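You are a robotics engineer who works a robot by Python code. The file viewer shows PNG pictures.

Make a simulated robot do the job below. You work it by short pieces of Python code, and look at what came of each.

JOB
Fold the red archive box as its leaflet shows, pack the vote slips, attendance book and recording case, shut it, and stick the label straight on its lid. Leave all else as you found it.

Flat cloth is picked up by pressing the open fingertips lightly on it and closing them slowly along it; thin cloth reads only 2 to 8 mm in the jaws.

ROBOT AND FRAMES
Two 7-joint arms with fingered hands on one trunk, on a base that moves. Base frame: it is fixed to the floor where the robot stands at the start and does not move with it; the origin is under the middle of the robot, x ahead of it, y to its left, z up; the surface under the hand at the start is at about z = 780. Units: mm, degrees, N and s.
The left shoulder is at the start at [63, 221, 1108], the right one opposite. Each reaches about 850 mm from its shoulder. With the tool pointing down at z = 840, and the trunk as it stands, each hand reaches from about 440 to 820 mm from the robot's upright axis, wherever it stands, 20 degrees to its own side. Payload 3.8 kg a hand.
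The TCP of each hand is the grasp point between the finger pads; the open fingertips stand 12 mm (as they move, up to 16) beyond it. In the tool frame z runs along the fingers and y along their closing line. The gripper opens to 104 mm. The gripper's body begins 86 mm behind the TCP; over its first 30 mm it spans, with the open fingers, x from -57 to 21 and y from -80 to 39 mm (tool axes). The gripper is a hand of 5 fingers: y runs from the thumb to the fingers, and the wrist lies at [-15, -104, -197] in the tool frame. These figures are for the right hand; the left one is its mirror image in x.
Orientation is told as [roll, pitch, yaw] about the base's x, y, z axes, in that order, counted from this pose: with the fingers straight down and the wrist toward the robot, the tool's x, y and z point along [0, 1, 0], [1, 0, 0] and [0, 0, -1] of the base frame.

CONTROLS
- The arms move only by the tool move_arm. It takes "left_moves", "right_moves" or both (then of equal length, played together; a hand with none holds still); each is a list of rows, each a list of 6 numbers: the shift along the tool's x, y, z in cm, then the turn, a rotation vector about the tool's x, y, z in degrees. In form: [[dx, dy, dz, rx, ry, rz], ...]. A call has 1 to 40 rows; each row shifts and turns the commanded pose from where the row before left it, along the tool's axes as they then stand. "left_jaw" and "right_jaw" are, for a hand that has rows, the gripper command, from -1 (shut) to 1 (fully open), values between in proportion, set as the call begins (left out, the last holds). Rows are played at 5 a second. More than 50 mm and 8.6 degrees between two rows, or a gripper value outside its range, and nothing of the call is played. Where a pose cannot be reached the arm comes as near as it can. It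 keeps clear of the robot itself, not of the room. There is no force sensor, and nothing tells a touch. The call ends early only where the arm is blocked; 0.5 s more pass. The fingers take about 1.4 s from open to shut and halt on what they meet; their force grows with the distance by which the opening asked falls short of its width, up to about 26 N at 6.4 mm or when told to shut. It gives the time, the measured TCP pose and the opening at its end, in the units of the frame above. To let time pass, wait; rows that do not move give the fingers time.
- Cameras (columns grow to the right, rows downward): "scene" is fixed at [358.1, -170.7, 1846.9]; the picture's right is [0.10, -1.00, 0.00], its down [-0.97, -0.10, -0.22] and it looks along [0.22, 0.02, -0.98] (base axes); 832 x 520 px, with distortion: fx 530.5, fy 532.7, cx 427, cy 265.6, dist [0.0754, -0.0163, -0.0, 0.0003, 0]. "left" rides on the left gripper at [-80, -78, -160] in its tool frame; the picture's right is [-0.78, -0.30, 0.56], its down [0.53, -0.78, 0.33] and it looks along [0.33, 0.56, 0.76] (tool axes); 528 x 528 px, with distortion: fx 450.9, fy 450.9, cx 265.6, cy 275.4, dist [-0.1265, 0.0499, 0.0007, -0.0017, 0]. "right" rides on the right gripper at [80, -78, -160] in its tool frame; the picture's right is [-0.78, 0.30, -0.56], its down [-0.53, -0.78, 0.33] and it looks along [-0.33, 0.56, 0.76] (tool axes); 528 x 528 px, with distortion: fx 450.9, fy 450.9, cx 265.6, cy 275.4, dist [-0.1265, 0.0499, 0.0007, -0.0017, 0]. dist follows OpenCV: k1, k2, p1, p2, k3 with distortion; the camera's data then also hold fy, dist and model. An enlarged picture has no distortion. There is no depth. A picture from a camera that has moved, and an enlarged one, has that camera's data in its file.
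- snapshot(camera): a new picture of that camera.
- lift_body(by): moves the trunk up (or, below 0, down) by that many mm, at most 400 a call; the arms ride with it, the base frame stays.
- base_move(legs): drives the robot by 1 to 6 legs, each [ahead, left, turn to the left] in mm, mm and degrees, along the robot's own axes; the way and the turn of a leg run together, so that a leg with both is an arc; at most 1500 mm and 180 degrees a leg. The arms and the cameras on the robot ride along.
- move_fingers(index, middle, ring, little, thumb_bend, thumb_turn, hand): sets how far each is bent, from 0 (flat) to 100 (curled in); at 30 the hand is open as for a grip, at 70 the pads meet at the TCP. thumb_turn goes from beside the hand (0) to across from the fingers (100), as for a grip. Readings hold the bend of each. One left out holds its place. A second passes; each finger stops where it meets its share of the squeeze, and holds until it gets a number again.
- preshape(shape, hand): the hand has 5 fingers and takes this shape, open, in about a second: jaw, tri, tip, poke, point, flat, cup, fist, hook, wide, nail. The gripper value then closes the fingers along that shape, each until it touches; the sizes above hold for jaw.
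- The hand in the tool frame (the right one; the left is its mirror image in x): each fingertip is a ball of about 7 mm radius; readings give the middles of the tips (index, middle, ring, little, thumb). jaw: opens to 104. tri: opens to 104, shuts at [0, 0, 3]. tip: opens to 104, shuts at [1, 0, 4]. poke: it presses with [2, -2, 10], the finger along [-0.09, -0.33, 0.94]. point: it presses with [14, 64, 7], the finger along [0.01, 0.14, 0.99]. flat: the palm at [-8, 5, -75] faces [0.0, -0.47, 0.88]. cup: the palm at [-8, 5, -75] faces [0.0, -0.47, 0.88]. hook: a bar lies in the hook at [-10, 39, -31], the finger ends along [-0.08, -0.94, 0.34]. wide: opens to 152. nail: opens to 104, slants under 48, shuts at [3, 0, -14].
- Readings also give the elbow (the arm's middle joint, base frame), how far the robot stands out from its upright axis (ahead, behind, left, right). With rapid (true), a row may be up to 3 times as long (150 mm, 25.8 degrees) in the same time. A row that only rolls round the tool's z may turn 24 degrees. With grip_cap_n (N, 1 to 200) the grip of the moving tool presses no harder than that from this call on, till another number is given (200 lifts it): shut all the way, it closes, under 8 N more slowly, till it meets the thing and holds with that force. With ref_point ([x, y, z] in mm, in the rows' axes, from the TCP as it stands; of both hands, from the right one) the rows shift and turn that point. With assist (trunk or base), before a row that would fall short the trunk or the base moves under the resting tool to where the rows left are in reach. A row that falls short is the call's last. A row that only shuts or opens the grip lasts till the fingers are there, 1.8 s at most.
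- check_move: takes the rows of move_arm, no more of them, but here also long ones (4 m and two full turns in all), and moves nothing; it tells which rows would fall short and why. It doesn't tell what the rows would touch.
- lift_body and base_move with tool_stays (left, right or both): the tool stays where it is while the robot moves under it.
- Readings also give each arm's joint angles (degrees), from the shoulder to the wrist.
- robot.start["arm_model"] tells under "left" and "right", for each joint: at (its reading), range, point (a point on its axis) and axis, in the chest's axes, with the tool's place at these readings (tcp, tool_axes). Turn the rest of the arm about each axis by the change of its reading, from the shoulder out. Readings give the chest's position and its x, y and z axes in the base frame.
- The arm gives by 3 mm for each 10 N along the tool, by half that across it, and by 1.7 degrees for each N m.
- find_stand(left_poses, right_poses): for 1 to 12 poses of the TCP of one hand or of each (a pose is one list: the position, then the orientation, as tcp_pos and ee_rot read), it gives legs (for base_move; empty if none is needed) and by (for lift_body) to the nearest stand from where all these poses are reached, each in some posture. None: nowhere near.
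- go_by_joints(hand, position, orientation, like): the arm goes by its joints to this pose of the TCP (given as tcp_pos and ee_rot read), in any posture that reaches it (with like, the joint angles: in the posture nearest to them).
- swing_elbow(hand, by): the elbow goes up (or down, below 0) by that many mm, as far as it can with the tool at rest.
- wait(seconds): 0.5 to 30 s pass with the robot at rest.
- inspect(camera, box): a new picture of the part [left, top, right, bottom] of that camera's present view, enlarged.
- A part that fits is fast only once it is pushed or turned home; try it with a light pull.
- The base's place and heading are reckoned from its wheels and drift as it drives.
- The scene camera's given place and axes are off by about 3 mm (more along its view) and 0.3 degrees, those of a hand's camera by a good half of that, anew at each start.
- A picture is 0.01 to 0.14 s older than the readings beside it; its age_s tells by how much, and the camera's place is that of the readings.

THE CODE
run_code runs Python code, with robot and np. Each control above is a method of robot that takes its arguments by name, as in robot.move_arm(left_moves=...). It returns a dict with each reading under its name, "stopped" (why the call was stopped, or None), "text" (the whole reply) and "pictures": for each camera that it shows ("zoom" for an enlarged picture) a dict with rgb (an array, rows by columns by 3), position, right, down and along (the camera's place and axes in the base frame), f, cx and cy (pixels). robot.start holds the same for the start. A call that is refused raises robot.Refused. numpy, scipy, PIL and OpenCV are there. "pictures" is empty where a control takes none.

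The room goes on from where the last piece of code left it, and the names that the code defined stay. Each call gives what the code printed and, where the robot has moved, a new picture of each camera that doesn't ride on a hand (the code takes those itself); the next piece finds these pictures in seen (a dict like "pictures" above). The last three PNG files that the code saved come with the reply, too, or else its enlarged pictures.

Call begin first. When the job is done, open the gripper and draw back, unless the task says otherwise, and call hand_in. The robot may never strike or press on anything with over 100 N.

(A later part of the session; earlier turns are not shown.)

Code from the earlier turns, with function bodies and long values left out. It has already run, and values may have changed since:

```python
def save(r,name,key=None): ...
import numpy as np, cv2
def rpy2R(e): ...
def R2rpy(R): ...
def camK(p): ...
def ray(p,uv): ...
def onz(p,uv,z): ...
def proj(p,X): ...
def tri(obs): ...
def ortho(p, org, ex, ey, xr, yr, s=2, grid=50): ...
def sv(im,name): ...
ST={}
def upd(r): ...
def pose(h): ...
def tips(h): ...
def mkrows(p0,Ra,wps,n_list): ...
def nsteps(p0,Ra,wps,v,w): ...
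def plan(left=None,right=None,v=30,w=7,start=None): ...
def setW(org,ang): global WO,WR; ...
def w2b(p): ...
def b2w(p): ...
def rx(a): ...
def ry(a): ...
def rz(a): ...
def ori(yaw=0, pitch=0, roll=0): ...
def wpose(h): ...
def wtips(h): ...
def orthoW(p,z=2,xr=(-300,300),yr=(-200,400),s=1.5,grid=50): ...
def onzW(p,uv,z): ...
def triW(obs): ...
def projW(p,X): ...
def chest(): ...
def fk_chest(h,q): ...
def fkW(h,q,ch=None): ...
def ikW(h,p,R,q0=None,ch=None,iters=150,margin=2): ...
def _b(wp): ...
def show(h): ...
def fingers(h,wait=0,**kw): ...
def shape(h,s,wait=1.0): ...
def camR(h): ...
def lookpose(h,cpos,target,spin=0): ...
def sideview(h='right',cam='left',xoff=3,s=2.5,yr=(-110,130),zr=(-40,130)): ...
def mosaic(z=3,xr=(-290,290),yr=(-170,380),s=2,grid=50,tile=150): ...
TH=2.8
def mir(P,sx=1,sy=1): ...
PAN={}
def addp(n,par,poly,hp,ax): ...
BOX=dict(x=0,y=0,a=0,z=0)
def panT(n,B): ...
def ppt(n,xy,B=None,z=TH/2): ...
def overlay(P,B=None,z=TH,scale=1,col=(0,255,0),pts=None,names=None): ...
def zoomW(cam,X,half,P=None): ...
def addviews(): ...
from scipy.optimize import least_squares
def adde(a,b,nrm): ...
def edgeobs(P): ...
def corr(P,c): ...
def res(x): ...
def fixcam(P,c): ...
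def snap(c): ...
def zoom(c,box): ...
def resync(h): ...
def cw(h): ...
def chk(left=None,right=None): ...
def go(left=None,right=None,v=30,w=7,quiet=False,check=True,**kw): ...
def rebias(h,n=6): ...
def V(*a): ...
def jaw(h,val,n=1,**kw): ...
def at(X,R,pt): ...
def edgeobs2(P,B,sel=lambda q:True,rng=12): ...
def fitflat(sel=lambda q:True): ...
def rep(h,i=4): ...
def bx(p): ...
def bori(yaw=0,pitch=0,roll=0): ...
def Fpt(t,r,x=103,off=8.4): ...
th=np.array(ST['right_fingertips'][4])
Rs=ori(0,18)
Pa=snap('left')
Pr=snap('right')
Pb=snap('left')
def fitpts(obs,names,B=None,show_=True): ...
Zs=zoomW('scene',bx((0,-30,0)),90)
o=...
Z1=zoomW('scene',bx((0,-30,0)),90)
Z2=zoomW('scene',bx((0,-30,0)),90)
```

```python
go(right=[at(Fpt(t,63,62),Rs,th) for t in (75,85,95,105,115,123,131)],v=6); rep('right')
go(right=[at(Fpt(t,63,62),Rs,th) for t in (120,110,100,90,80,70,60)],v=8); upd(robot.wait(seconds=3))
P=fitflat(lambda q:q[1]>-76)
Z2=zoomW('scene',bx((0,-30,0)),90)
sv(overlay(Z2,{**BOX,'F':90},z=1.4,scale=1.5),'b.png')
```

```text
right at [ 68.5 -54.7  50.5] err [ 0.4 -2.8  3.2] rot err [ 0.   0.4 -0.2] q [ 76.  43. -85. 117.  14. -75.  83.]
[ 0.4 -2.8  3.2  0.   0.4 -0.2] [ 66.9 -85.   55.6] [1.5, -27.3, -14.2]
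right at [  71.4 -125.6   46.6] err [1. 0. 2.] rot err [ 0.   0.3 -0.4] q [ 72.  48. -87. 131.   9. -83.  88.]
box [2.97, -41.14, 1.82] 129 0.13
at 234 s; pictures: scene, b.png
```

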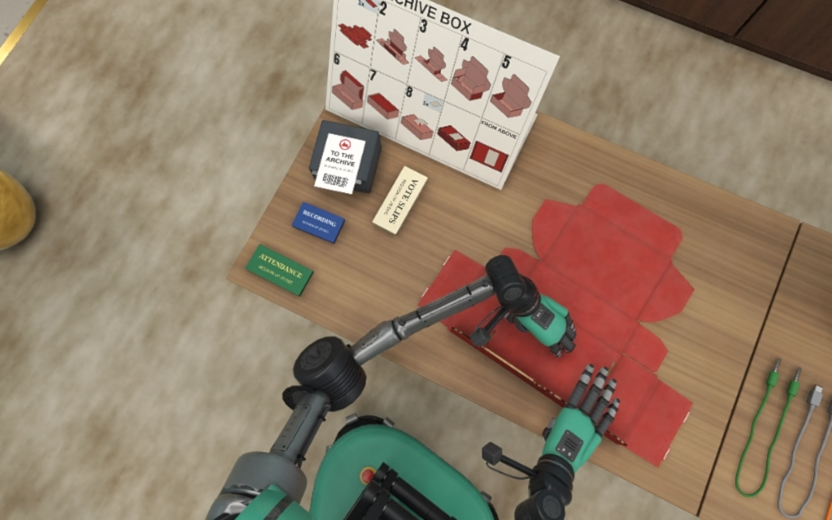

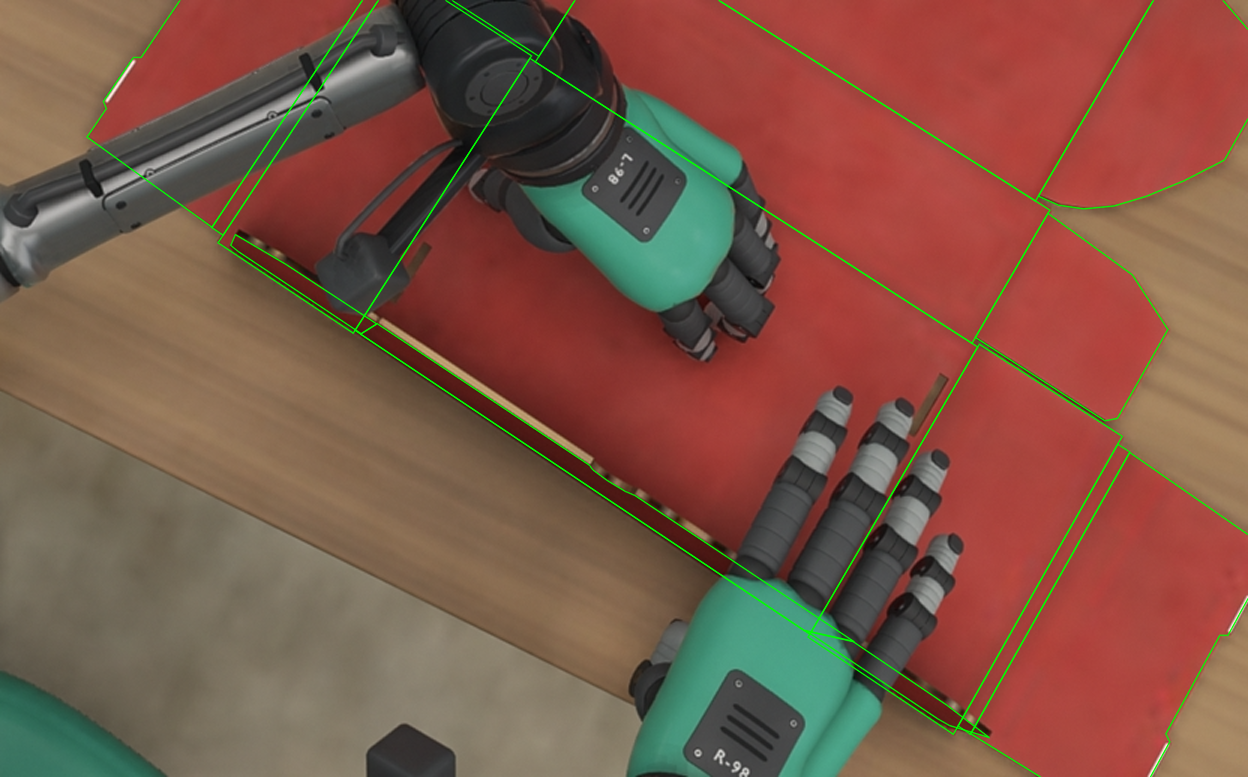

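```python
BOX['F']=91.5
lib7=r'''
MCP=np.array([[12,28,-83],[-10,33,-82],[-29,29,-84],[-45,20,-88.]])
FL=[(47,44),(52,47),(49,44),(40,37)]
def seg(a,b,r1,r2,lab,step=6):
    a=np.array(a,float);b=np.array(b,float); n=max(2,int(np.linalg.norm(b-a)/step)+1); t=np.linspace(0,1,n)
    return [(a+(b-a)*s,r1+(r2-r1)*s,lab) for s in t]
def two(a,c,l1,l2,pref):
    d=c-a; L=np.linalg.norm(d); u=d/L
    if L>=l1+l2: return a+u*L*l1/(l1+l2)
    x=(l1*l1-l2*l2+L*L)/(2*L); h=np.sqrt(max(0,l1*l1-x*x)); n=pref-u*(pref@u); n/=np.linalg.norm(n); return a+u*x+n*h
def handsph(h,ft=None):
    ft=np.array(ST[h+'_fingertips'] if ft is None else ft,float).copy()
    if h=='left' and ft[3,0]>0: ft[:,0]*=-1
    S=[]
    for i,nm in enumerate(['index','middle','ring','little']):
        a=MCP[i]; c=ft[i]; d=c-a; L=np.linalg.norm(d); out=np.array([0,d[2],-d[1]])/L
        l1,l2=FL[i]
        if L<72*(l1+l2)/91:
            pip=two(a,c,l1,l2*0.86,out); dip=two(pip,c,l2*0.62,l2*0.42,(pip+c)/2-a)
        else:
            pip=two(a,c,l1,l2*0.98,out); dip=pip+(c-pip)*0.62
        S+=seg(a,pip,9.5,8.5,nm+'1')+seg(pip,dip,8.5,7.5,nm+'2')+seg(dip,c,7.5,7,nm+'3')
    a=np.array([8,-31,-100.]); c=ft[4]; d=c-a; L=np.linalg.norm(d)
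    out=np.array([0.3,-1,0.5]) if c[0]<30 else np.array([1,-0.7,0.])
    ip=two(a,c,84,24,out); mp=a+(ip-a)*0.55
    S+=seg(a,mp,16,12,'thumb1')+seg(mp,ip,10,8.5,'thumb2')+seg(ip,c,8,7,'thumb3')
    for x0,x1 in((8,0),(-10,-10),(-27,-20),(-43,-30)): S+=seg((x0,22,-89),(x1,-55,-132),14,22,'palm',10)
    S+=seg((-15,-55,-135),(-15,-104,-197),36,46,'wrist',15)
    S+=[(np.array([86,-88,-174.]),25,'cam')]+seg((86,-88,-174),(10,-75,-150),8,8,'cam',12)
    C=np.array([s[0] for s in S]); 
    if h=='left': C[:,0]*=-1
    return C,np.array([s[1] for s in S]),np.array([s[2] for s in S])
def polydist(Q,poly):
    a=poly; b=np.roll(poly,-1,0); d=b-a
    t=np.clip(((Q[:,None]-a)*d).sum(-1)/(d*d).sum(-1),0,1); dist=np.linalg.norm(Q[:,None]-(a+t[...,None]*d),axis=-1).min(1)
    c=((a[:,1]>Q[:,None,1])!=(b[:,1]>Q[:,None,1]))&(Q[:,None,0]<d[:,0]*(Q[:,None,1]-a[:,1])/np.where(d[:,1]==0,1e-9,d[:,1])+a[:,0])
    return np.where(c.sum(1)%2==1,0,dist)
def worldsph(h,pR,ft=None,q=None,arm=True):
    C,r,lab=handsph(h,ft); p,R=pR; X=C@R.T+p; info=None
    if arm:
        q,e1,e2=ikW(h,p,R,q); pts=fkW(h,q)[2]; A=seg(pts[5],pts[4],30,36,'fore',20)+seg(pts[4],pts[3],40,58,'elbow',25)
        X=np.vstack([X,[s[0] for s in A]]); r=np.r_[r,[s[1] for s in A]]; lab=np.r_[lab,[s[2] for s in A]]; info=(q,e1,e2)
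    return X,r,lab,info
def clear(h,pR,B=None,ft=None,lim=8,q=None,arm=True,other=None):
    B=BOX if B is None else B; X,r,lab,info=worldsph(h,pR,ft,q,arm); out=[]
    def add(n,d):
        for l in dict.fromkeys(lab[d<lim]): out.append((round(float(d[lab==l].min())),n,str(l)))
    for n,pn in PAN.items():
        R,t=panT(n,B); Q=(X-t)@R; add(n,np.hypot(polydist(Q[:,:2],pn['poly']),Q[:,2]-TH/2)-r-TH/2)
    add('table',np.where(X[:,1]+r>-197.5+0.172*X[:,0],X[:,2]-r,99))
    if other is not None: add('other',(np.linalg.norm(X[:,None]-other[0],axis=-1)-other[1]).min(1)-r-10)
    out.sort(); s=' '.join('%s/%s:%d'%(n,l,d) for d,n,l in out[:9])
    if info: s+='  q'+str(np.round(info[0]).astype(int).tolist())+('' if info[1]<1 and info[2]<1 else ' SHORT %.0f mm %.0f deg'%info[1:])
    return s
def draw(items,B=None,name='a.png',s=1.2,c=(0,0,130)):
    B=BOX if B is None else B; ims=[]
    for (i,j),lab_ in(((0,1),'top'),((0,2),'front'),((1,2),'side')):
        im=np.full((560,560,3),255,np.uint8); f=lambda X:(np.c_[280+(X[:,i]-c[i])*s/1.5,280-(X[:,j]-c[j])*s/1.5]).astype(np.int32)
        for h,pR,ft in items:
            X,r,lab,_=worldsph(h,pR,ft)
            for u,rr in zip(f(X),r): cv2.circle(im,tuple(int(t) for t in u),int(rr*s/1.5),(0,160,100) if h=='left' else (60,90,220),1)
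        for n,pn in PAN.items(): cv2.polylines(im,[f(ppt(n,pn['poly'],B))],True,(220,0,0),1)
        cv2.putText(im,lab_,(5,15),0,0.5,(0,0,0)); ims.append(im)
    sv(np.hstack(ims),name)
FT={'jaw':[[6,59,3],[-11,59,4],[-28,60,0],[-43,57,-19],[0,-60,2]],
    'shut':[[6,7,4],[-11,7,4],[-27,8,0],[-42,10,-12],[0,-8,3]],
    'flat':[[11.9,95.4,-24.6],[-10.2,105.8,-19.8],[-32.3,96.9,-23.7],[-54.5,75.3,-36.3],[42.2,55.6,-47.5]],
    'point':[[14.4,62.1,0.4],[-9.1,-6.8,-57.0],[-24.7,-10.3,-63.3],[-36.9,-10.4,-66.9],[17.4,31.3,-26.9]],
    'rod':[[11.9,95.4,-24.6],[-9.1,-6.8,-57.0],[-24.7,-10.3,-63.3],[-36.9,-10.4,-66.9],[17.4,31.3,-26.9]],
    'poke':[[2.8,0.7,3.4],[-9.4,-3.6,-47.1],[-25.4,-6.9,-55.4],[-36.9,-7.9,-61.9],[6.4,-2.5,-40.7]],
    'scoop':[[11.4,96.1,-24.4],[-10.6,106.0,-19.3],[-32.7,98.0,-24.0],[-53.7,76.0,-36.3],[2.0,-24.2,-15.4]]}
def ftip(h,shape_,i=0): 
    v=np.array(FT[shape_][i],float); 
    if h=='left': v[0]*=-1
    return v
'''
open('lib7.py','w').write(lib7); exec(lib7)
print(clear('left',cw('left'))); print(clear('right',cw('right'),lim=15))
for yaw in (45,60,75,90):
  for th_ in (10,45,80):
    B={**BOX,'B':th_}; X=ppt('lid',(135,215),B,-7)
    pR=at(X,bori(yaw,10),ftip('right','rod')); print(yaw,th_,X,clear('right',pR,B,FT['rod']))
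sv(snap('right'),'a.png')
```

```text
base/middle3:-7 base/index3:-6 base/thumb3:-4 table/index3:-4 table/middle3:-4 base/ring3:-3 table/ring3:-1 table/thumb3:-1 SL/thumb3:6  q[62, 17, -43, 68, 74, -81, -58]
  q[72, 48, -88, 130, 8, -83, 87]
45 10 [131.1 177.4  17.4] DR/index3:-6 DR/index2:-5 table/thumb2:-4 table/thumb3:-4 table/middle1:3 table/middle2:3 table/middle3:5 eBR/thumb2:6 table/ring1:7  q[83, 18, -81, 17, 128, -50, -72]
45 45 [132.2 143.1  94.1] DR/index3:-7 DR/index2:-4  q[89, 41, -87, 58, 117, -43, -46]
45 80 [134.5  71.1 137.3] DR/index2:-7 DR/index3:-7  q[93, 58, -88, 85, 108, -41, -30]
60 10 [131.1 177.4  17.4] DR/index2:-6 DR/index3:-6 table/thumb2:-4 table/thumb3:-4 table/middle1:3 table/middle2:3 table/middle3:5 table/ring1:7 table/ring2:7  q[81, 22, -76, 22, 126, -56, -82] SHORT 40 mm 4 deg
60 45 [132.2 143.1  94.1] DR/index3:-6 DR/index2:-5  q[90, 18, -80, 11, 129, -68, -82] SHORT 2 mm 1 deg
60 80 [134.5  71.1 137.3] DR/index2:-9 DR/index3:-9 DR/index1:3  q[92, 49, -85, 66, 124, -56, -59]
75 10 [131.1 177.4  17.4] DR/index2:-6 DR/index3:-6 table/thumb2:-4 table/thumb3:-4 table/middle1:3 table/middle2:3 table/middle3:5 table/ring1:7 table/ring2:7  q[84, 14, -76, 5, 128, -68, -99] SHORT 81 mm 9 deg
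75 45 [132.2 143.1  94.1] DR/index2:-8 DR/index3:-8 DR/index1:7  q[90, 24, -82, 23, 131, -69, -89] SHORT 41 mm 6 deg
75 80 [134.5  71.1 137.3] DR/index2:-9 DR/index3:-6 DR/index1:-5  q[93, 31, -83, 32, 131, -77, -83]
90 10 [131.1 177.4  17.4] DR/index2:-7 DR/index3:-7 table/thumb2:-4 table/thumb3:-4 table/middle1:3 table/middle2:3 table/middle3:5 table/ring1:7 table/ring2:7  q[90, 12, -145, 6, 15, 72, 68] SHORT 114 mm 15 deg
90 45 [132.2 143.1  94.1] DR/index2:-8 DR/index3:-8 DR/index1:1  q[92, 14, -82, 4, 130, -83, -105] SHORT 83 mm 10 deg
90 80 [134.5  71.1 137.3] DR/index1:-6 DR/index2:-6 DR/index3:-2  q[96, 16, -84, 5, 131, -92, -102] SHORT 32 mm 4 deg
at 234 s; pictures: a.png
```

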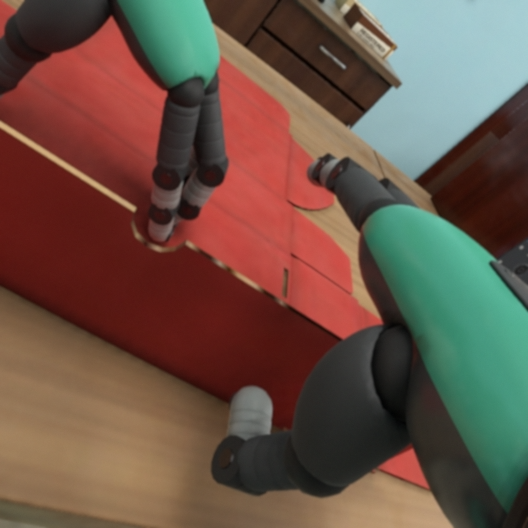

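```python
for d in (0,50,80,110):
    sh=V(0,-d,0)
    for pit in (0,-20,20):
        q,e1,e2=ikW('left',bx((-60,-75.5,50))+sh,bori(0,pit),[50,30,-30,110,30,-90,20]); print(d,pit,q.round(),round(e1),round(e2))
    for yaw in (55,70):
        X=ppt('lid',(120,215),{**BOX,'B':12},-7); pR=at(X+sh,bori(yaw,5),ftip('right','rod'))
        q,e1,e2=ikW('right',*pR,[80,40,-70,60,100,-50,-30]); print('   R',yaw,q.round(),round(e1),round(e2))
sv(zoom('scene',[560,100,832,330]),'a.png')
```

```text
0 0 [  41.   19.  -44.  118.    8. -100.   49.] 0 0
0 -20 [  49.   13.  -39.  103.   24. -111.   45.] 0 0
0 20 [ 30.  23. -49. 126. -16. -86.  54.] 0 0
   R 55 [ 85.  10. -62.   4. 107. -60. -79.] 25 2
   R 70 [ 86.  11. -63.   4. 108. -67. -92.] 65 6
50 0 [  36.   21.  -46.  127.    5. -104.   52.] 0 0
50 -20 [  48.   20.  -44.  114.   30. -113.   54.] 0 0
50 20 [ 25.  26. -53. 134. -21. -90.  56.] 0 0
   R 55 [ 78.  28. -67.  38. 106. -57. -63.] 0 0
   R 70 [ 85.  14. -66.   8. 111. -70. -90.] 25 4
80 0 [  33.   23.  -48.  133.    3. -107.   54.] 0 0
80 -20 [  49.   25.  -50.  120.   35. -113.   62.] 0 0
80 20 [ 22.  28. -56. 138. -24. -92.  57.] 0 0
   R 55 [ 75.  38. -69.  55. 104. -54. -55.] 0 0
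   R 70 [ 84.  16. -64.  11. 109. -72. -89.] 4 1
110 0 [  31.   24.  -51.  138.    1. -109.   56.] 0 0
110 -20 [  50.   28.  -53.  126.   37. -113.   68.] 0 0
110 20 [ 20.  29. -59. 142. -29. -95.  59.] 0 0
   R 55 [ 72.  45. -70.  68. 103. -51. -49.] 0 0
   R 70 [ 77.  31. -66.  41. 110. -67. -76.] 0 0
at 234 s; pictures: a.png
```

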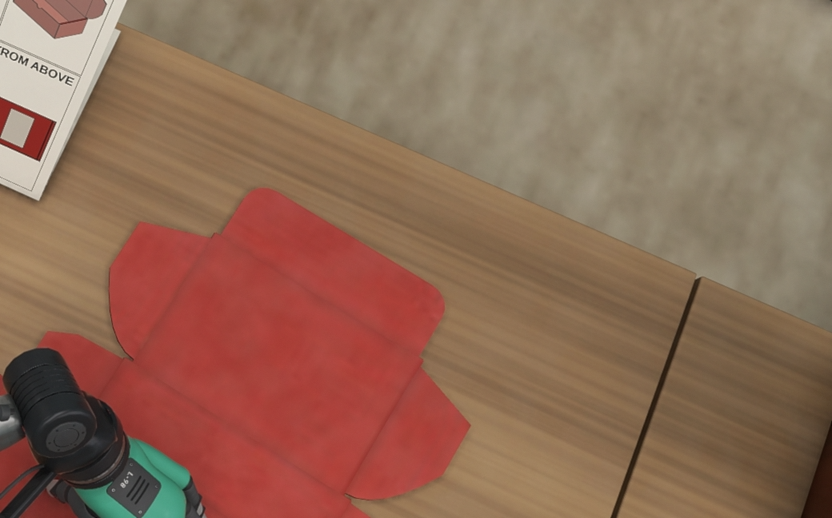

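```python
go(left=[(bx((-45,10,100)),bori(-90)),(V(-170,-20,170),ori(-40))],right=[at(Fpt(60,63,62)+[0,0,60],Rs,th),(V(190,-20,170),ori(40))])
shape('right','jaw',0.5)
r=upd(robot.base_move(legs=[[85,0,0]])); print(r['stopped'],r['robot x, y, heading'])
resync('left'); resync('right')
def settle(n=6):
    pl,Rl=cw('left'); pr_,Rr=cw('right')
    for i in range(n): go(left=(pl+[0,0,5*((i+1)%2)],Rl),right=(pr_+[0,0,5*((i+1)%2)],Rr),quiet=True,check=False)
    rebias('left',n); rebias('right',n)
settle()
P=fitflat(lambda q:q[1]>-76)
def handfit(Ps,sel):
    ob=[(P,edgeobs2(P,BOX,sel)) for P in Ps]; ob=[o for o in ob if len(o[1])>1]
    X=np.vstack([onzW(P,[o[2] for o in o_],TH) for P,o_ in ob]); Q=np.array([o[0] for P,o_ in ob for o in o_]); N=np.array([o[1] for P,o_ in ob for o in o_])
    f=lambda x:((((X-[x[0],x[1],0])@rz(x[2]))[:,:2]-Q)*N).sum(1)
    s=least_squares(f,[BOX['x'],BOX['y'],BOX['a']],loss='soft_l1'); print('hand fit',np.round(s.x,2).tolist(),len(X),np.round(np.median(abs(s.fun)),2)); return s.x
Ps=[]
for a,ya,zz in ((V(-190,-20,150),-10,0),(V(-200,-20,160),-55,0),(V(-190,60,160),-25,0),(V(-230,-50,150),-25,0)):
    go(left=(a,ori(ya)),right=(a*[-1,1,1],ori(-ya)),quiet=True); Ps+=[snap('left'),snap('right')]
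hx=handfit(Ps,lambda q:q[1]>-76)
```

```text
left at [-169.2  -22.3  169.5] err [ 0.8 -2.3 -0.5] rot err [-0.1 -0.1  0.2] q [ 64.  37. -32.  97.  63. -86.  -4.]
right at [192.4 -18.9 171.5] err [2.4 1.1 1.5] rot err [-0.1  0.4 -0.3] q [ 92.  57. -72.  95.  88. -64.  -3.]
None [33.1, -157.6, -30.1]
left bias [-0.2  0.1 -0.2  0.1  0.  -0. ] sd [0.7 0.5 0.6 0.  0.  0. ]
right bias [ 0.5 -1.  -0.   0.1 -0.   0. ] sd [0.5 0.5 0.2 0.1 0.  0. ]
box [2.88, -41.11, 1.8] 121 0.12
hand fit [2.95, -41.69, 1.83] 563 0.64
at 252 s; pictures: scene, 418_zoom.png
```

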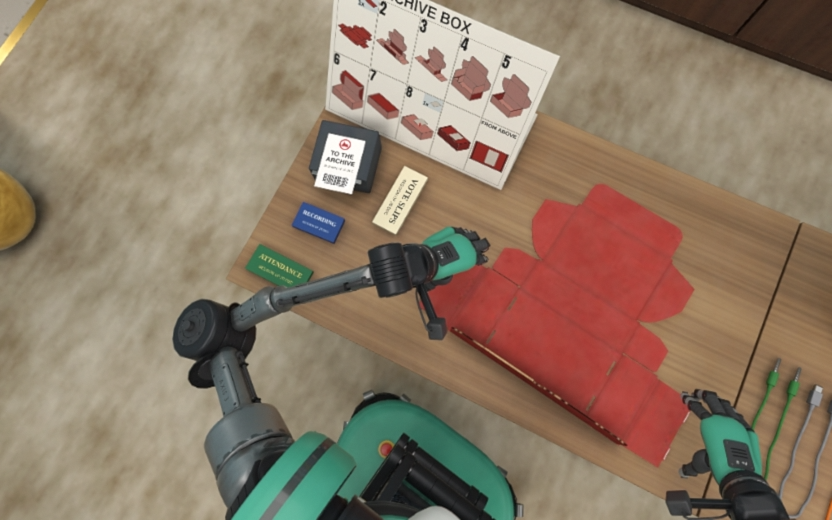

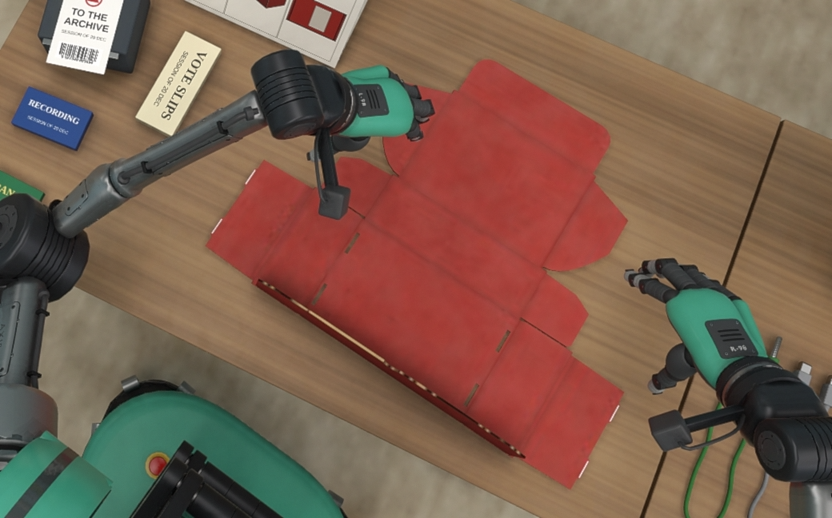

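```python
shape('right','point',1.0); fingers('right',index=0,wait=0.5); print(ST['right_fingertips'])
jaw('left',0.0)
g=bx((-12,-74.5,0))
print(chk(left=[(g+[-40,30,130],bori(-10)),(g+[0,0,110],bori(0)),(g+[0,0,40],bori(0)),(g+[0,40,160],bori(0,-5))]))
go(right=(V(290,60,130),ori(45)))
go(left=[(g+[-40,30,130],bori(-10)),(g+[0,0,110],bori(0))]); go(left=(g+[0,0,40],bori(0)),v=15)
jaw('left',-1); upd(robot.wait(seconds=0.5)); print(ST['left_fingertips'],ST['left_finger_gap'])
sv(overlay(snap('left'),scale=1.5),'a.png')
```

```text
[[11.7, 94.8, -25.1], [-10.3, -6.6, -56.9], [-25.2, -10.3, -61.7], [-37.2, -9.6, -66.4], [16.9, 30.2, -26.8]]
every row is in reach
right at [286.9  59.6 129.7] err [-3.1 -0.4 -0.3] rot err [-0.2  0.2  0.2] q [ 88.  66. -73.  88. 100. -61. -27.]
left at [  -6.7 -117.8  110.1] err [ 0.  -1.8  0.1] rot err [-0.1  0.2  0. ] q [  62.   22.  -64.  129.   24. -115.   75.]
left at [  -6.7 -117.6   41.2] err [ 0.1 -1.7  1.2] rot err [-0.   0.2 -0.1] q [  57.   26.  -71.  127.   17. -106.   77.]
[[-6.3, 1.7, 3.9], [9.9, 2.8, 2.6], [27.4, 2.0, -0.5], [42.2, 1.3, -12.0], [-0.8, -9.9, 3.4]] 0.2
at 267 s; pictures: scene, a.png
```

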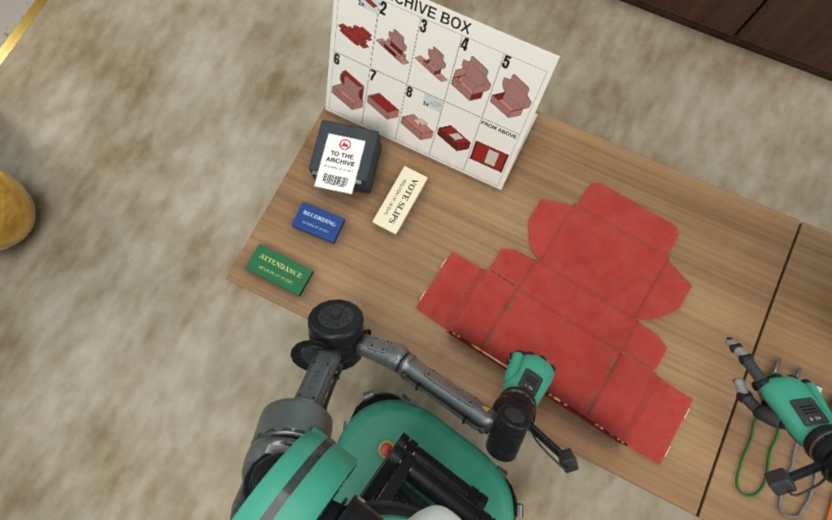

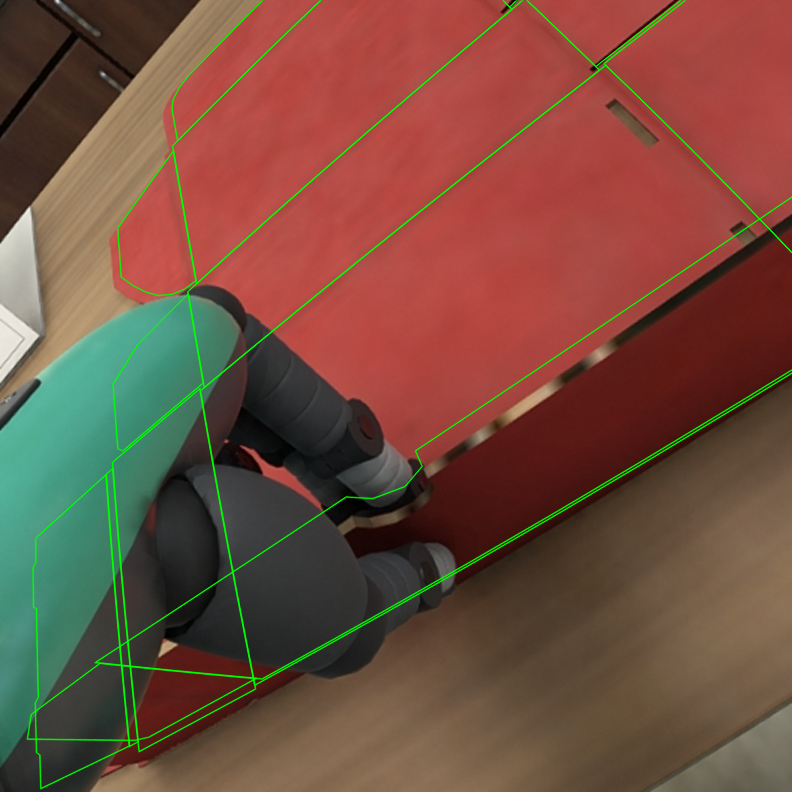

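```python
P=fitflat(lambda q:q[1]>-76)
go(left=(g+[0,8,110],bori(0,5)),v=10)
go(right=(V(260,110,70),ori(60,15)))
Pr=snap('right'); sv(overlay(Pr,scale=2),'a.png')
Zs=zoomW('scene',bx((0,90,0)),170); sv(overlay(Zs,scale=1.5),'b.png')
```

```text
box [1.56, -41.82, 3.14] 144 0.16
left at [  -8.3 -107.2  109.9] err [-1.5  0.7 -0.1] rot err [-0.3 -0.  -0.2] q [  62.   22.  -66.  130.   19. -114.   76.]
right at [258.7 111.1  68.6] err [-1.3  1.1 -1.4] rot err [ 0.  -0.  -0.2] q [ 77.  54. -68.  67. 122. -56. -64.]
at 271 s; pictures: scene, a.png, b.png
```

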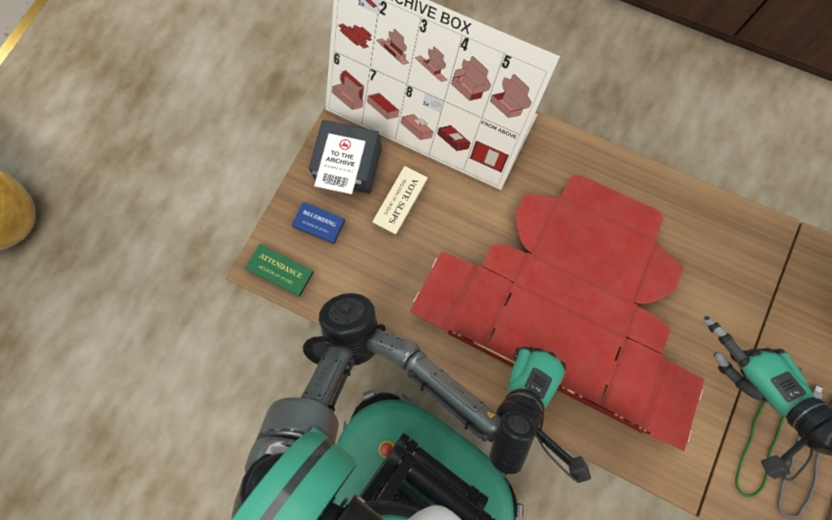

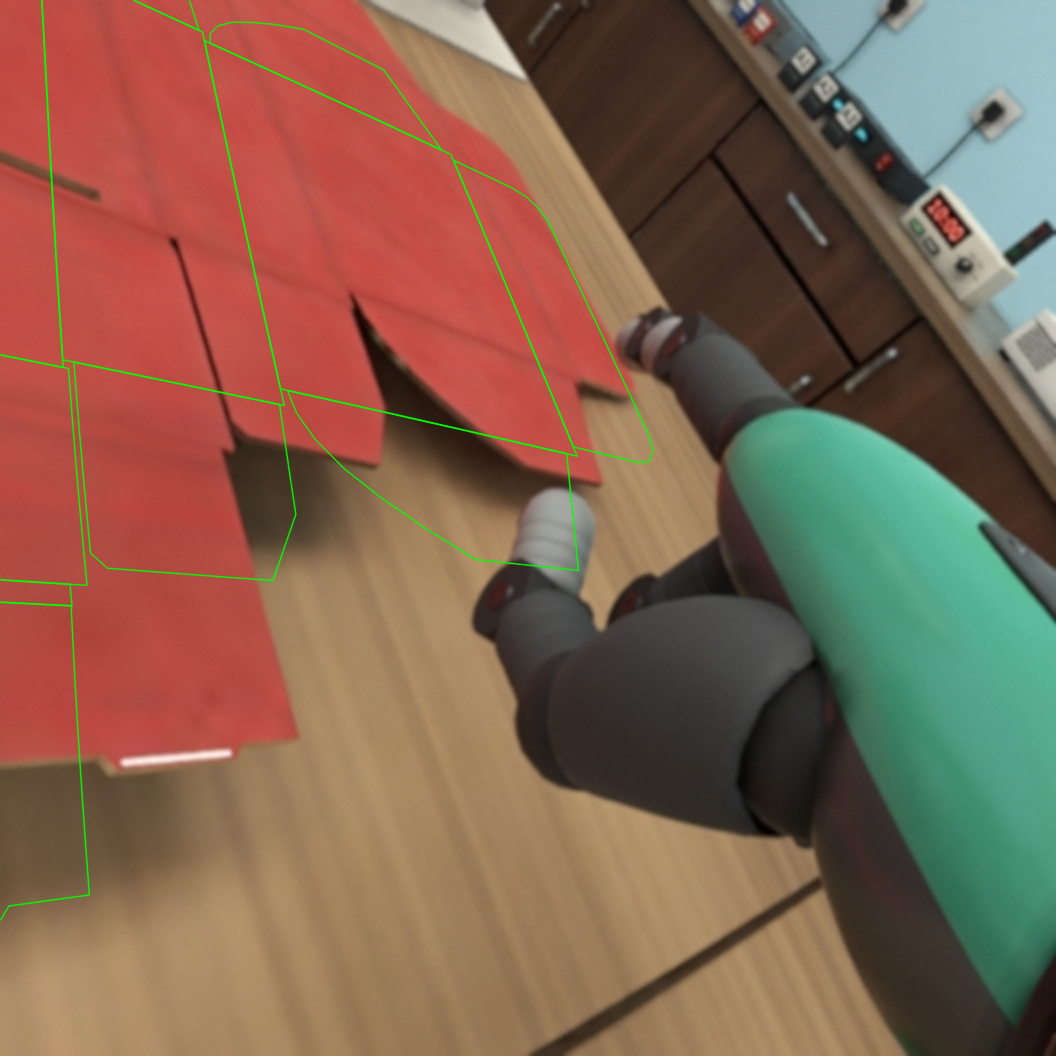

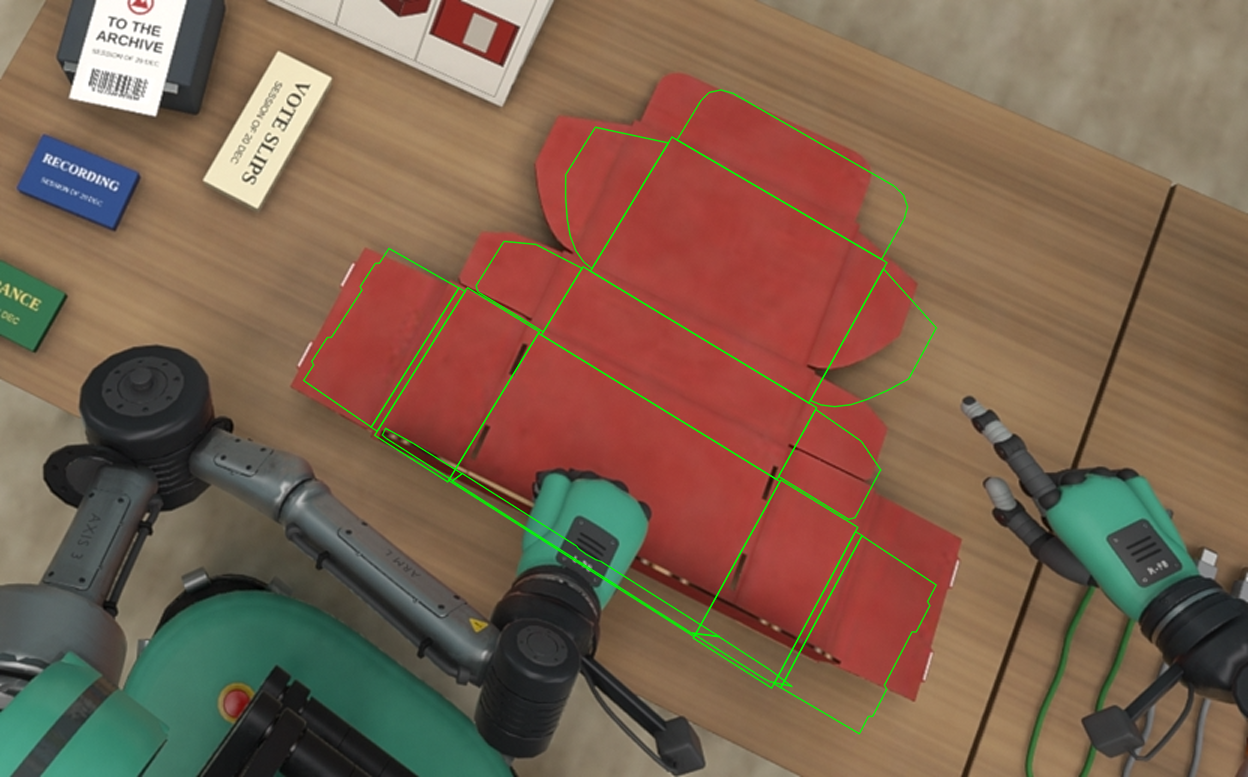

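```python
s_=lambda u,v,k:((u+.5)/k-.5,(v+.5)/k-.5)
obs=[(Zs,s_(961,541,1.5),'IR',(270,70),TH),(Zs,s_(916,700,1.5),'IR',(270,-70),TH),(Zs,s_(366,250,1.5),'IL',(-270,70),TH),(Zs,s_(291,385,1.5),'IL',(-270,-70),TH),
(Zs,s_(917,284,1.5),'DR',(172,267),TH),(Zs,s_(555,117,1.5),'DL',(-172,267),TH),(Zs,s_(536,165,1.5),'DL',(-172,213.5),TH),(Zs,s_(886,432,1.5),'eBR',(187.2,130.5),TH),
(Pr,s_(297,738,2),'IR',(270,70),TH),(Pr,s_(379,463,2),'eBR',(187.2,130.5),TH),(Pr,s_(601,483,2),'DR',(172,267),TH),(Pr,s_(522,464,2),'DR',(172,213.5),TH),(Pr,s_(580,380,2),'lid',(103.5,296.3),TH),(Pr,s_(174,238,2),'B',(116.3,77),TH)]
o=fitpts(obs,['x','y','z','a','tx','ty','B','lid','SR','SL'],{**BOX,'z':50,'tx':-10})
B1={**BOX,**o}
for n,xy in(('DR',(172,213.5)),('DR',(150,178.5)),('DR',(129,157)),('lid',(108,200)),('eBR',(187,130)),('B',(116,148)),('T',(80,363)),('IR',(270,70))): print(n,xy,ppt(n,xy,B1,0))
```

```text
{'x': -7.5, 'y': -34.8, 'z': 57.0, 'a': 8.6, 'tx': -12.6, 'ty': -0.8, 'B': 1.7, 'lid': 3.5, 'SR': -0.8, 'SL': -0.6} res mm [-0.4 -0.9  0.6  2.  -1.8 -0.9 -1.5  0.2  0.5  0.7  2.1  0.1 -2.1 -0.1  0.3 -2.8 -0.2  0.  -0.4  1.3  1.2  1.5  1.6  1.6 -1.2 -1.  -0.9 -0.6]
DR (172, 213.5) [131.  199.   20.7]
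DR (150, 178.5) [114.5 161.3  24.9]
DR (129, 157) [ 96.9 137.1  27.4]
lid (108, 200) [ 69.7 176.   21.6]
eBR (187, 130) [158.2 119.5  32.8]
B (116, 148) [ 85.4 126.2  28.4]
T (80, 363) [ 17.7 331.5   0.2]
IR (270, 70) [249.2  73.5  43.4]
at 271 s; pictures: none, as the robot has not moved
```

```python
go(right=(V(290,110,80),ori(65,15)))
for i in range(2): fingers('right',index=0,middle=0,ring=0,little=0,thumb_turn=0,thumb_bend=0,wait=1.0)
print(ST['right_fingertips'],ST['right_bend'])
go(left=(g+[0,20,165],bori(-10,14)),v=10,w=3)
Pr=snap('right'); sv(overlay(Pr,B1,scale=2),'a.png')
Zs=zoomW('scene',bx((0,90,0)),170); sv(overlay(Zs,B1,scale=1.5),'b.png')
```

```text
right at [289.4 109.5  80.6] err [-0.6 -0.5  0.6] rot err [0.2 0.  0.1] q [ 78.  52. -66.  58. 124. -67. -73.]
[[11.7, 94.8, -25.1], [-10.9, 92.0, -9.7], [-31.5, 87.1, -16.0], [-51.0, 68.8, -30.7], [107.0, -47.1, -89.7]] [0.0, 11.0, 11.0, 13.0, 0.0, 6.0]
left at [ -8.  -96.3 165.6] err [-1.3 -0.4  0.6] rot err [ 0.1  0.2 -0.1] q [  67.   26.  -63.  136.   20. -108.   69.]
at 278 s; pictures: scene, a.png, b.png
```

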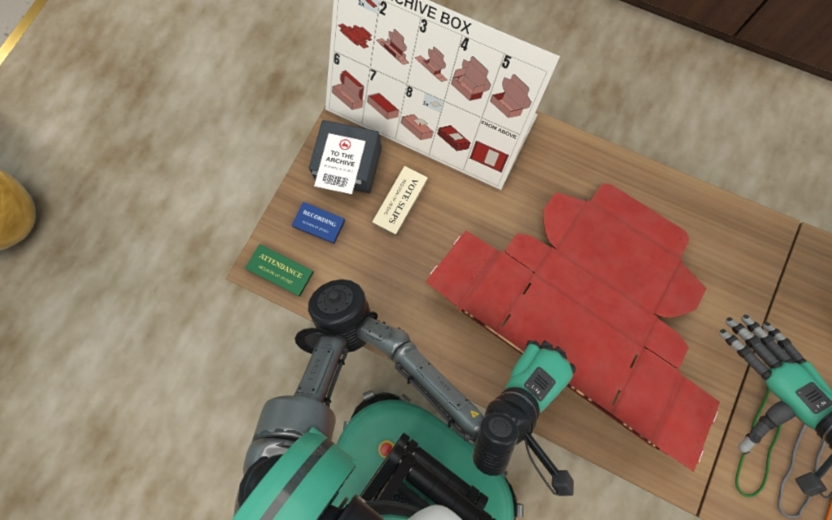

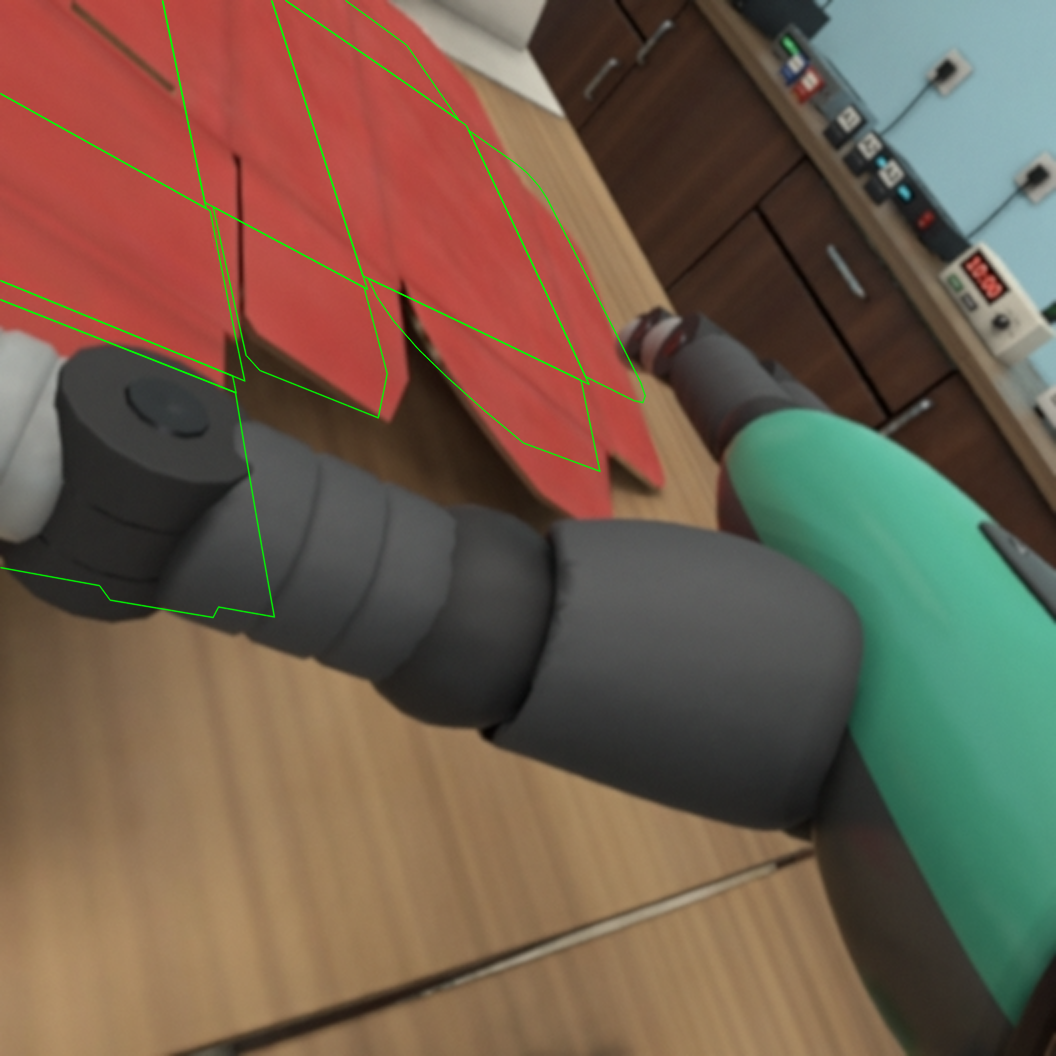

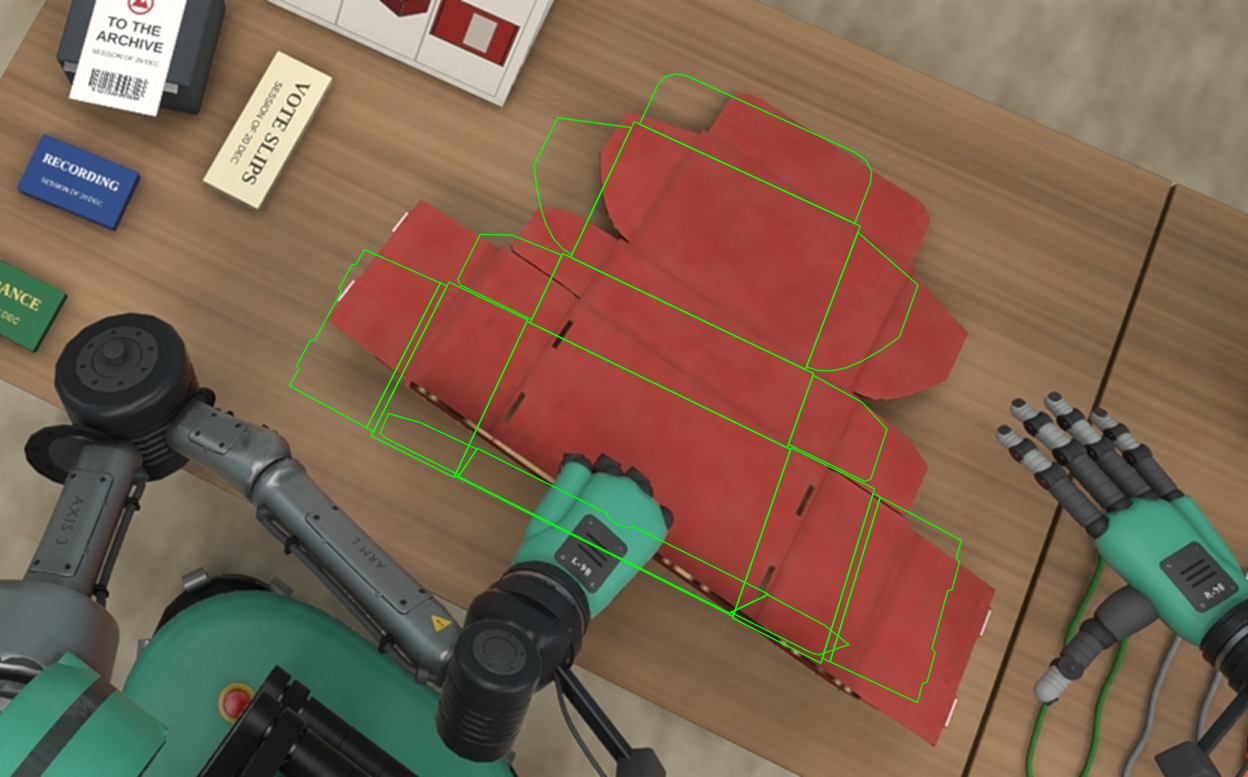

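```python
obs=[(Zs,s_(994,591,1.5),'IR',(270,70),TH),(Zs,s_(934,745,1.5),'IR',(270,-70),TH),(Zs,s_(421,200,1.5),'IL',(-270,70),TH),(Zs,s_(331,323,1.5),'IL',(-270,-70),TH),
(Zs,s_(967,334,1.5),'DR',(172,267),TH),(Zs,s_(947,382,1.5),'DR',(172,213.5),TH),(Zs,s_(629,113,1.5),'DL',(-172,267),TH),(Zs,s_(600,153,1.5),'DL',(-172,213.5),TH),(Zs,s_(927,468,1.5),'eBR',(187.2,130.5),TH),
(Pr,s_(389,420,2),'eBR',(187.2,130.5),TH),(Pr,s_(607,453,2),'lid',(103.5,296.3),TH),(Pr,s_(236,155,2),'B',(116.3,77),TH),(Pr,s_(403,282,2),'lid',(108.8,150),TH)]
o=fitpts(obs,['x','y','z','a','tx','ty','B','lid','SR','SL'],B1)
B1={**BOX,**o}
for n,xy in(('DR',(172,213.5)),('DR',(172,267)),('DR',(150,178.5)),('DR',(129,157)),('lid',(108,200)),('eBR',(187,130)),('B',(116,148)),('T',(80,363)),('IR',(270,70))): print(n,xy,ppt(n,xy,B1,0))
for i in range(2): fingers('right',index=0,middle=0,ring=0,little=0,wait=1.0); print(ST['right_fingertips'],ST['right_bend'])
ir=np.array(ST['right_fingertips'][0]); Rs=ori(68,24)
for X in((200,125,12),(160,142,12),(122,158,12)):
    print(X,clear('right',at(X,Rs,ir),B1))
for t in (15,30,50,70,85):
    B={**BOX,'a':0,'x':0,'y':-41,'B':t,'lid':15,'DR':18}; X=ppt('DR',(122,195),B,-10); print(t,X,clear('right',at(X,Rs,ir),B))
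```

```text
{'x': 5.7, 'y': -22.9, 'z': 99.9, 'a': 0.2, 'tx': -17.0, 'ty': 0.2, 'B': 0.5, 'lid': -0.2, 'SR': -0.4, 'SL': -0.4} res mm [ 0.2 -0.3  0.1  2.1  0.3  0.6 -2.8 -1.7 -0.1  0.9 -0.8 -1.  -0.9  0.3  0.4 -0.4  1.2 -0.2  0.4  2.   0.5 -0.6  0.5  0.7  0.  -0.1]
DR (172, 213.5) [177.  182.   37.8]
DR (172, 267) [176.8 233.2  22.5]
DR (150, 178.5) [155.1 148.4  48. ]
DR (129, 157) [134.2 127.8  54.2]
lid (108, 200) [113.  168.9  41.9]
eBR (187, 130) [192.3 102.   61.7]
B (116, 148) [121.2 119.1  56.8]
T (80, 363) [ 84.5 325.   -4.8]
IR (270, 70) [275.4  44.4  77.5]
[[11.7, 94.8, -25.1], [-11.7, 106.0, -18.8], [-33.0, 97.5, -24.5], [-53.9, 76.3, -36.9], [107.0, -47.1, -89.7]] [0.0, 1.0, 0.0, 0.0, 0.0, 6.0]
[[11.7, 94.8, -25.1], [-11.7, 106.0, -18.8], [-33.0, 97.5, -24.5], [-53.9, 76.3, -36.9], [107.0, -47.1, -89.7]] [0.0, 1.0, 0.0, 0.0, 0.0, 6.0]
(200, 125, 12) table/middle3:4 table/thumb2:4 table/index3:5 table/thumb3:5 table/ring3:6  q[68, 36, -61, 30, 135, -71, -101]
(160, 142, 12) table/middle3:4 table/thumb2:4 table/index3:5 table/thumb3:5 table/ring3:6  q[69, 32, -62, 29, 133, -68, -99]
(122, 158, 12) DR/ring1:-4 DR/ring2:-4 DR/middle1:1 DR/middle2:1 DR/little2:4 DR/little3:4 table/middle3:4 table/thumb2:4 IR/cam:5  q[71, 26, -62, 24, 132, -66, -99]
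15 [124.9 148.6  37.7] DR/index2:-9 DR/index1:-7 DR/index3:-2 DR/middle1:0 DR/middle2:1  q[69, 35, -63, 41, 132, -62, -91]
30 [124.9 135.4  66. ] DR/index1:-9 DR/index2:-9 DR/index3:-2 DR/middle1:5 DR/middle2:6  q[68, 42, -63, 54, 131, -58, -85]
50 [124.9 107.2  96.6] DR/index1:-9 DR/index2:-8 DR/index3:-1  q[67, 51, -63, 69, 130, -55, -78]
70 [124.9  70.2 115.7] DR/index1:-4 DR/index2:-3 DR/index3:1  q[65, 60, -63, 82, 131, -51, -74]
85 [124.9  39.4 121.1] DR/index1:1 DR/index2:2 DR/index3:3  q[63, 66, -63, 91, 132, -47, -73]
at 282 s; pictures: scene
```

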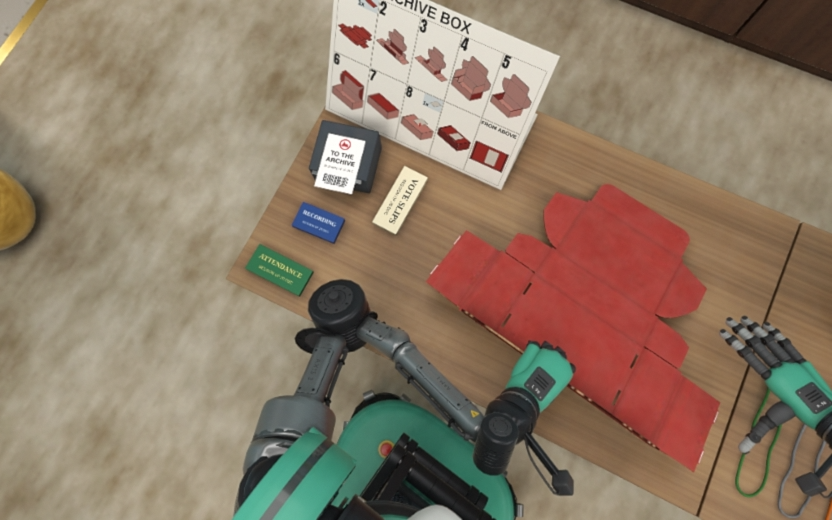

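```python
fingers('right',thumb_turn=0,thumb_bend=100,wait=1); print(ST['right_fingertips'])
shape('right','flat',1.5); print(ST['right_fingertips'])
ir=np.array(ST['right_fingertips'][0])
for yaw,yb in((68,205),(68,215),(72,215)):
  Rs=ori(yaw,26); print('---',yaw,yb)
  X=ppt('lid',(128,yb),B1,0); X[2]=10.5; print(X,clear('right',at(X,Rs,ir),B1))
  for t in (12,30,50,70,85):
    B={**BOX,'a':0,'x':0,'y':-41,'B':t,'lid':12,'DR':18}; X=ppt('DR',(126,yb),B,-14); print(t,X,clear('right',at(X,Rs,ir),B))
```

```text
[[11.7, 94.8, -25.1], [-11.7, 106.0, -18.8], [-33.0, 97.5, -24.5], [-53.9, 76.3, -36.9], [40.1, 42.8, -53.3]]
[[11.7, 94.8, -25.1], [-11.7, 106.0, -18.8], [-33.0, 97.5, -24.5], [-55.1, 75.2, -36.4], [41.7, 56.5, -46.6]]
--- 68 205
[133.  173.7  10.5] DR/ring1:-3 DR/ring2:-3 DR/middle1:-1 DR/middle2:-1 DR/ring3:3 table/middle3:3 table/index3:4 table/ring3:4 DR/little3:5  q[76, 17, -56, 4, 130, -72, -107] SHORT 13 mm 1 deg
12 [129.9 161.3  31.1] DR/index1:-5 DR/index2:-5 DR/index3:2 DR/middle1:4 DR/middle2:4  q[72, 26, -61, 23, 133, -68, -99]
30 [129.9 145.9  68.8] DR/index1:-6 DR/index2:-6 DR/index3:2 DR/thumb3:7  q[69, 39, -62, 47, 133, -61, -88]
50 [129.9 116.2 102.9] DR/index1:-5 DR/index2:-4 DR/index3:3  q[67, 49, -62, 65, 132, -57, -80]
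70 [129.9  76.5 124.7] DR/index1:0 DR/index2:0 DR/index3:5  q[65, 59, -62, 80, 133, -52, -76]
85 [129.9  43.2 131.3] DR/index1:4 DR/index2:5 DR/index3:6 DR/thumb3:7  q[62, 66, -61, 90, 135, -48, -75]
--- 68 215
[133.  183.3  10.5] DR/ring2:-6 DR/middle1:-4 DR/middle2:-4 DR/ring1:-4 DR/ring3:1 DR/index1:3 DR/index2:3 table/middle3:3 DR/little3:4  q[76, 16, -56, 4, 129, -72, -107] SHORT 19 mm 2 deg
12 [129.9 170.4  35.1] DR/index1:-6 DR/index2:-6 DR/index3:2 DR/thumb3:3 DR/middle1:4 DR/middle2:4  q[76, 20, -61, 11, 133, -72, -103] SHORT 2 mm 0 deg
30 [129.9 153.4  75.5] DR/index1:-6 DR/index2:-6 DR/index3:2 DR/thumb3:2  q[71, 37, -62, 44, 132, -63, -88]
50 [129.9 120.8 111.7] DR/index1:-5 DR/index2:-4 DR/index3:3 DR/thumb3:6  q[68, 49, -62, 64, 132, -57, -80]
70 [129.9  77.9 134.6] DR/index1:0 DR/index2:0 DR/index3:5 DR/thumb3:8  q[66, 59, -62, 80, 133, -52, -75]
85 [129.9  42.  141.3] DR/index1:4 DR/index2:5 DR/index3:6 DR/thumb3:7  q[63, 66, -61, 91, 135, -49, -73]
--- 72 215
[133.  183.3  10.5] DR/ring2:-7 DR/ring1:-6 DR/middle1:-5 DR/middle2:-5 DR/ring3:0 DR/index1:2 DR/index2:2 DR/little3:2 table/middle3:3  q[76, 16, -57, 4, 129, -74, -108] SHORT 31 mm 3 deg
12 [129.9 170.4  35.1] DR/index1:-5 DR/index2:-5 DR/index3:3 DR/middle1:4 DR/middle2:4 DR/thumb3:5  q[78, 17, -58, 4, 129, -76, -106] SHORT 15 mm 2 deg
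30 [129.9 153.4  75.5] DR/index1:-5 DR/index2:-5 DR/thumb3:1 DR/index3:3  q[75, 30, -62, 30, 132, -71, -95]
50 [129.9 120.8 111.7] DR/index1:-2 DR/index2:-2 DR/index3:4 DR/thumb3:4  q[71, 45, -62, 56, 132, -64, -84]
70 [129.9  77.9 134.6] DR/index1:3 DR/index2:3 DR/thumb3:5 DR/index3:6  q[67, 56, -61, 75, 133, -58, -78]
85 [129.9  42.  141.3] DR/thumb3:4 DR/index2:7 DR/index3:7 DR/index1:8  q[64, 63, -61, 86, 135, -54, -76]
at 287 s; pictures: scene
```

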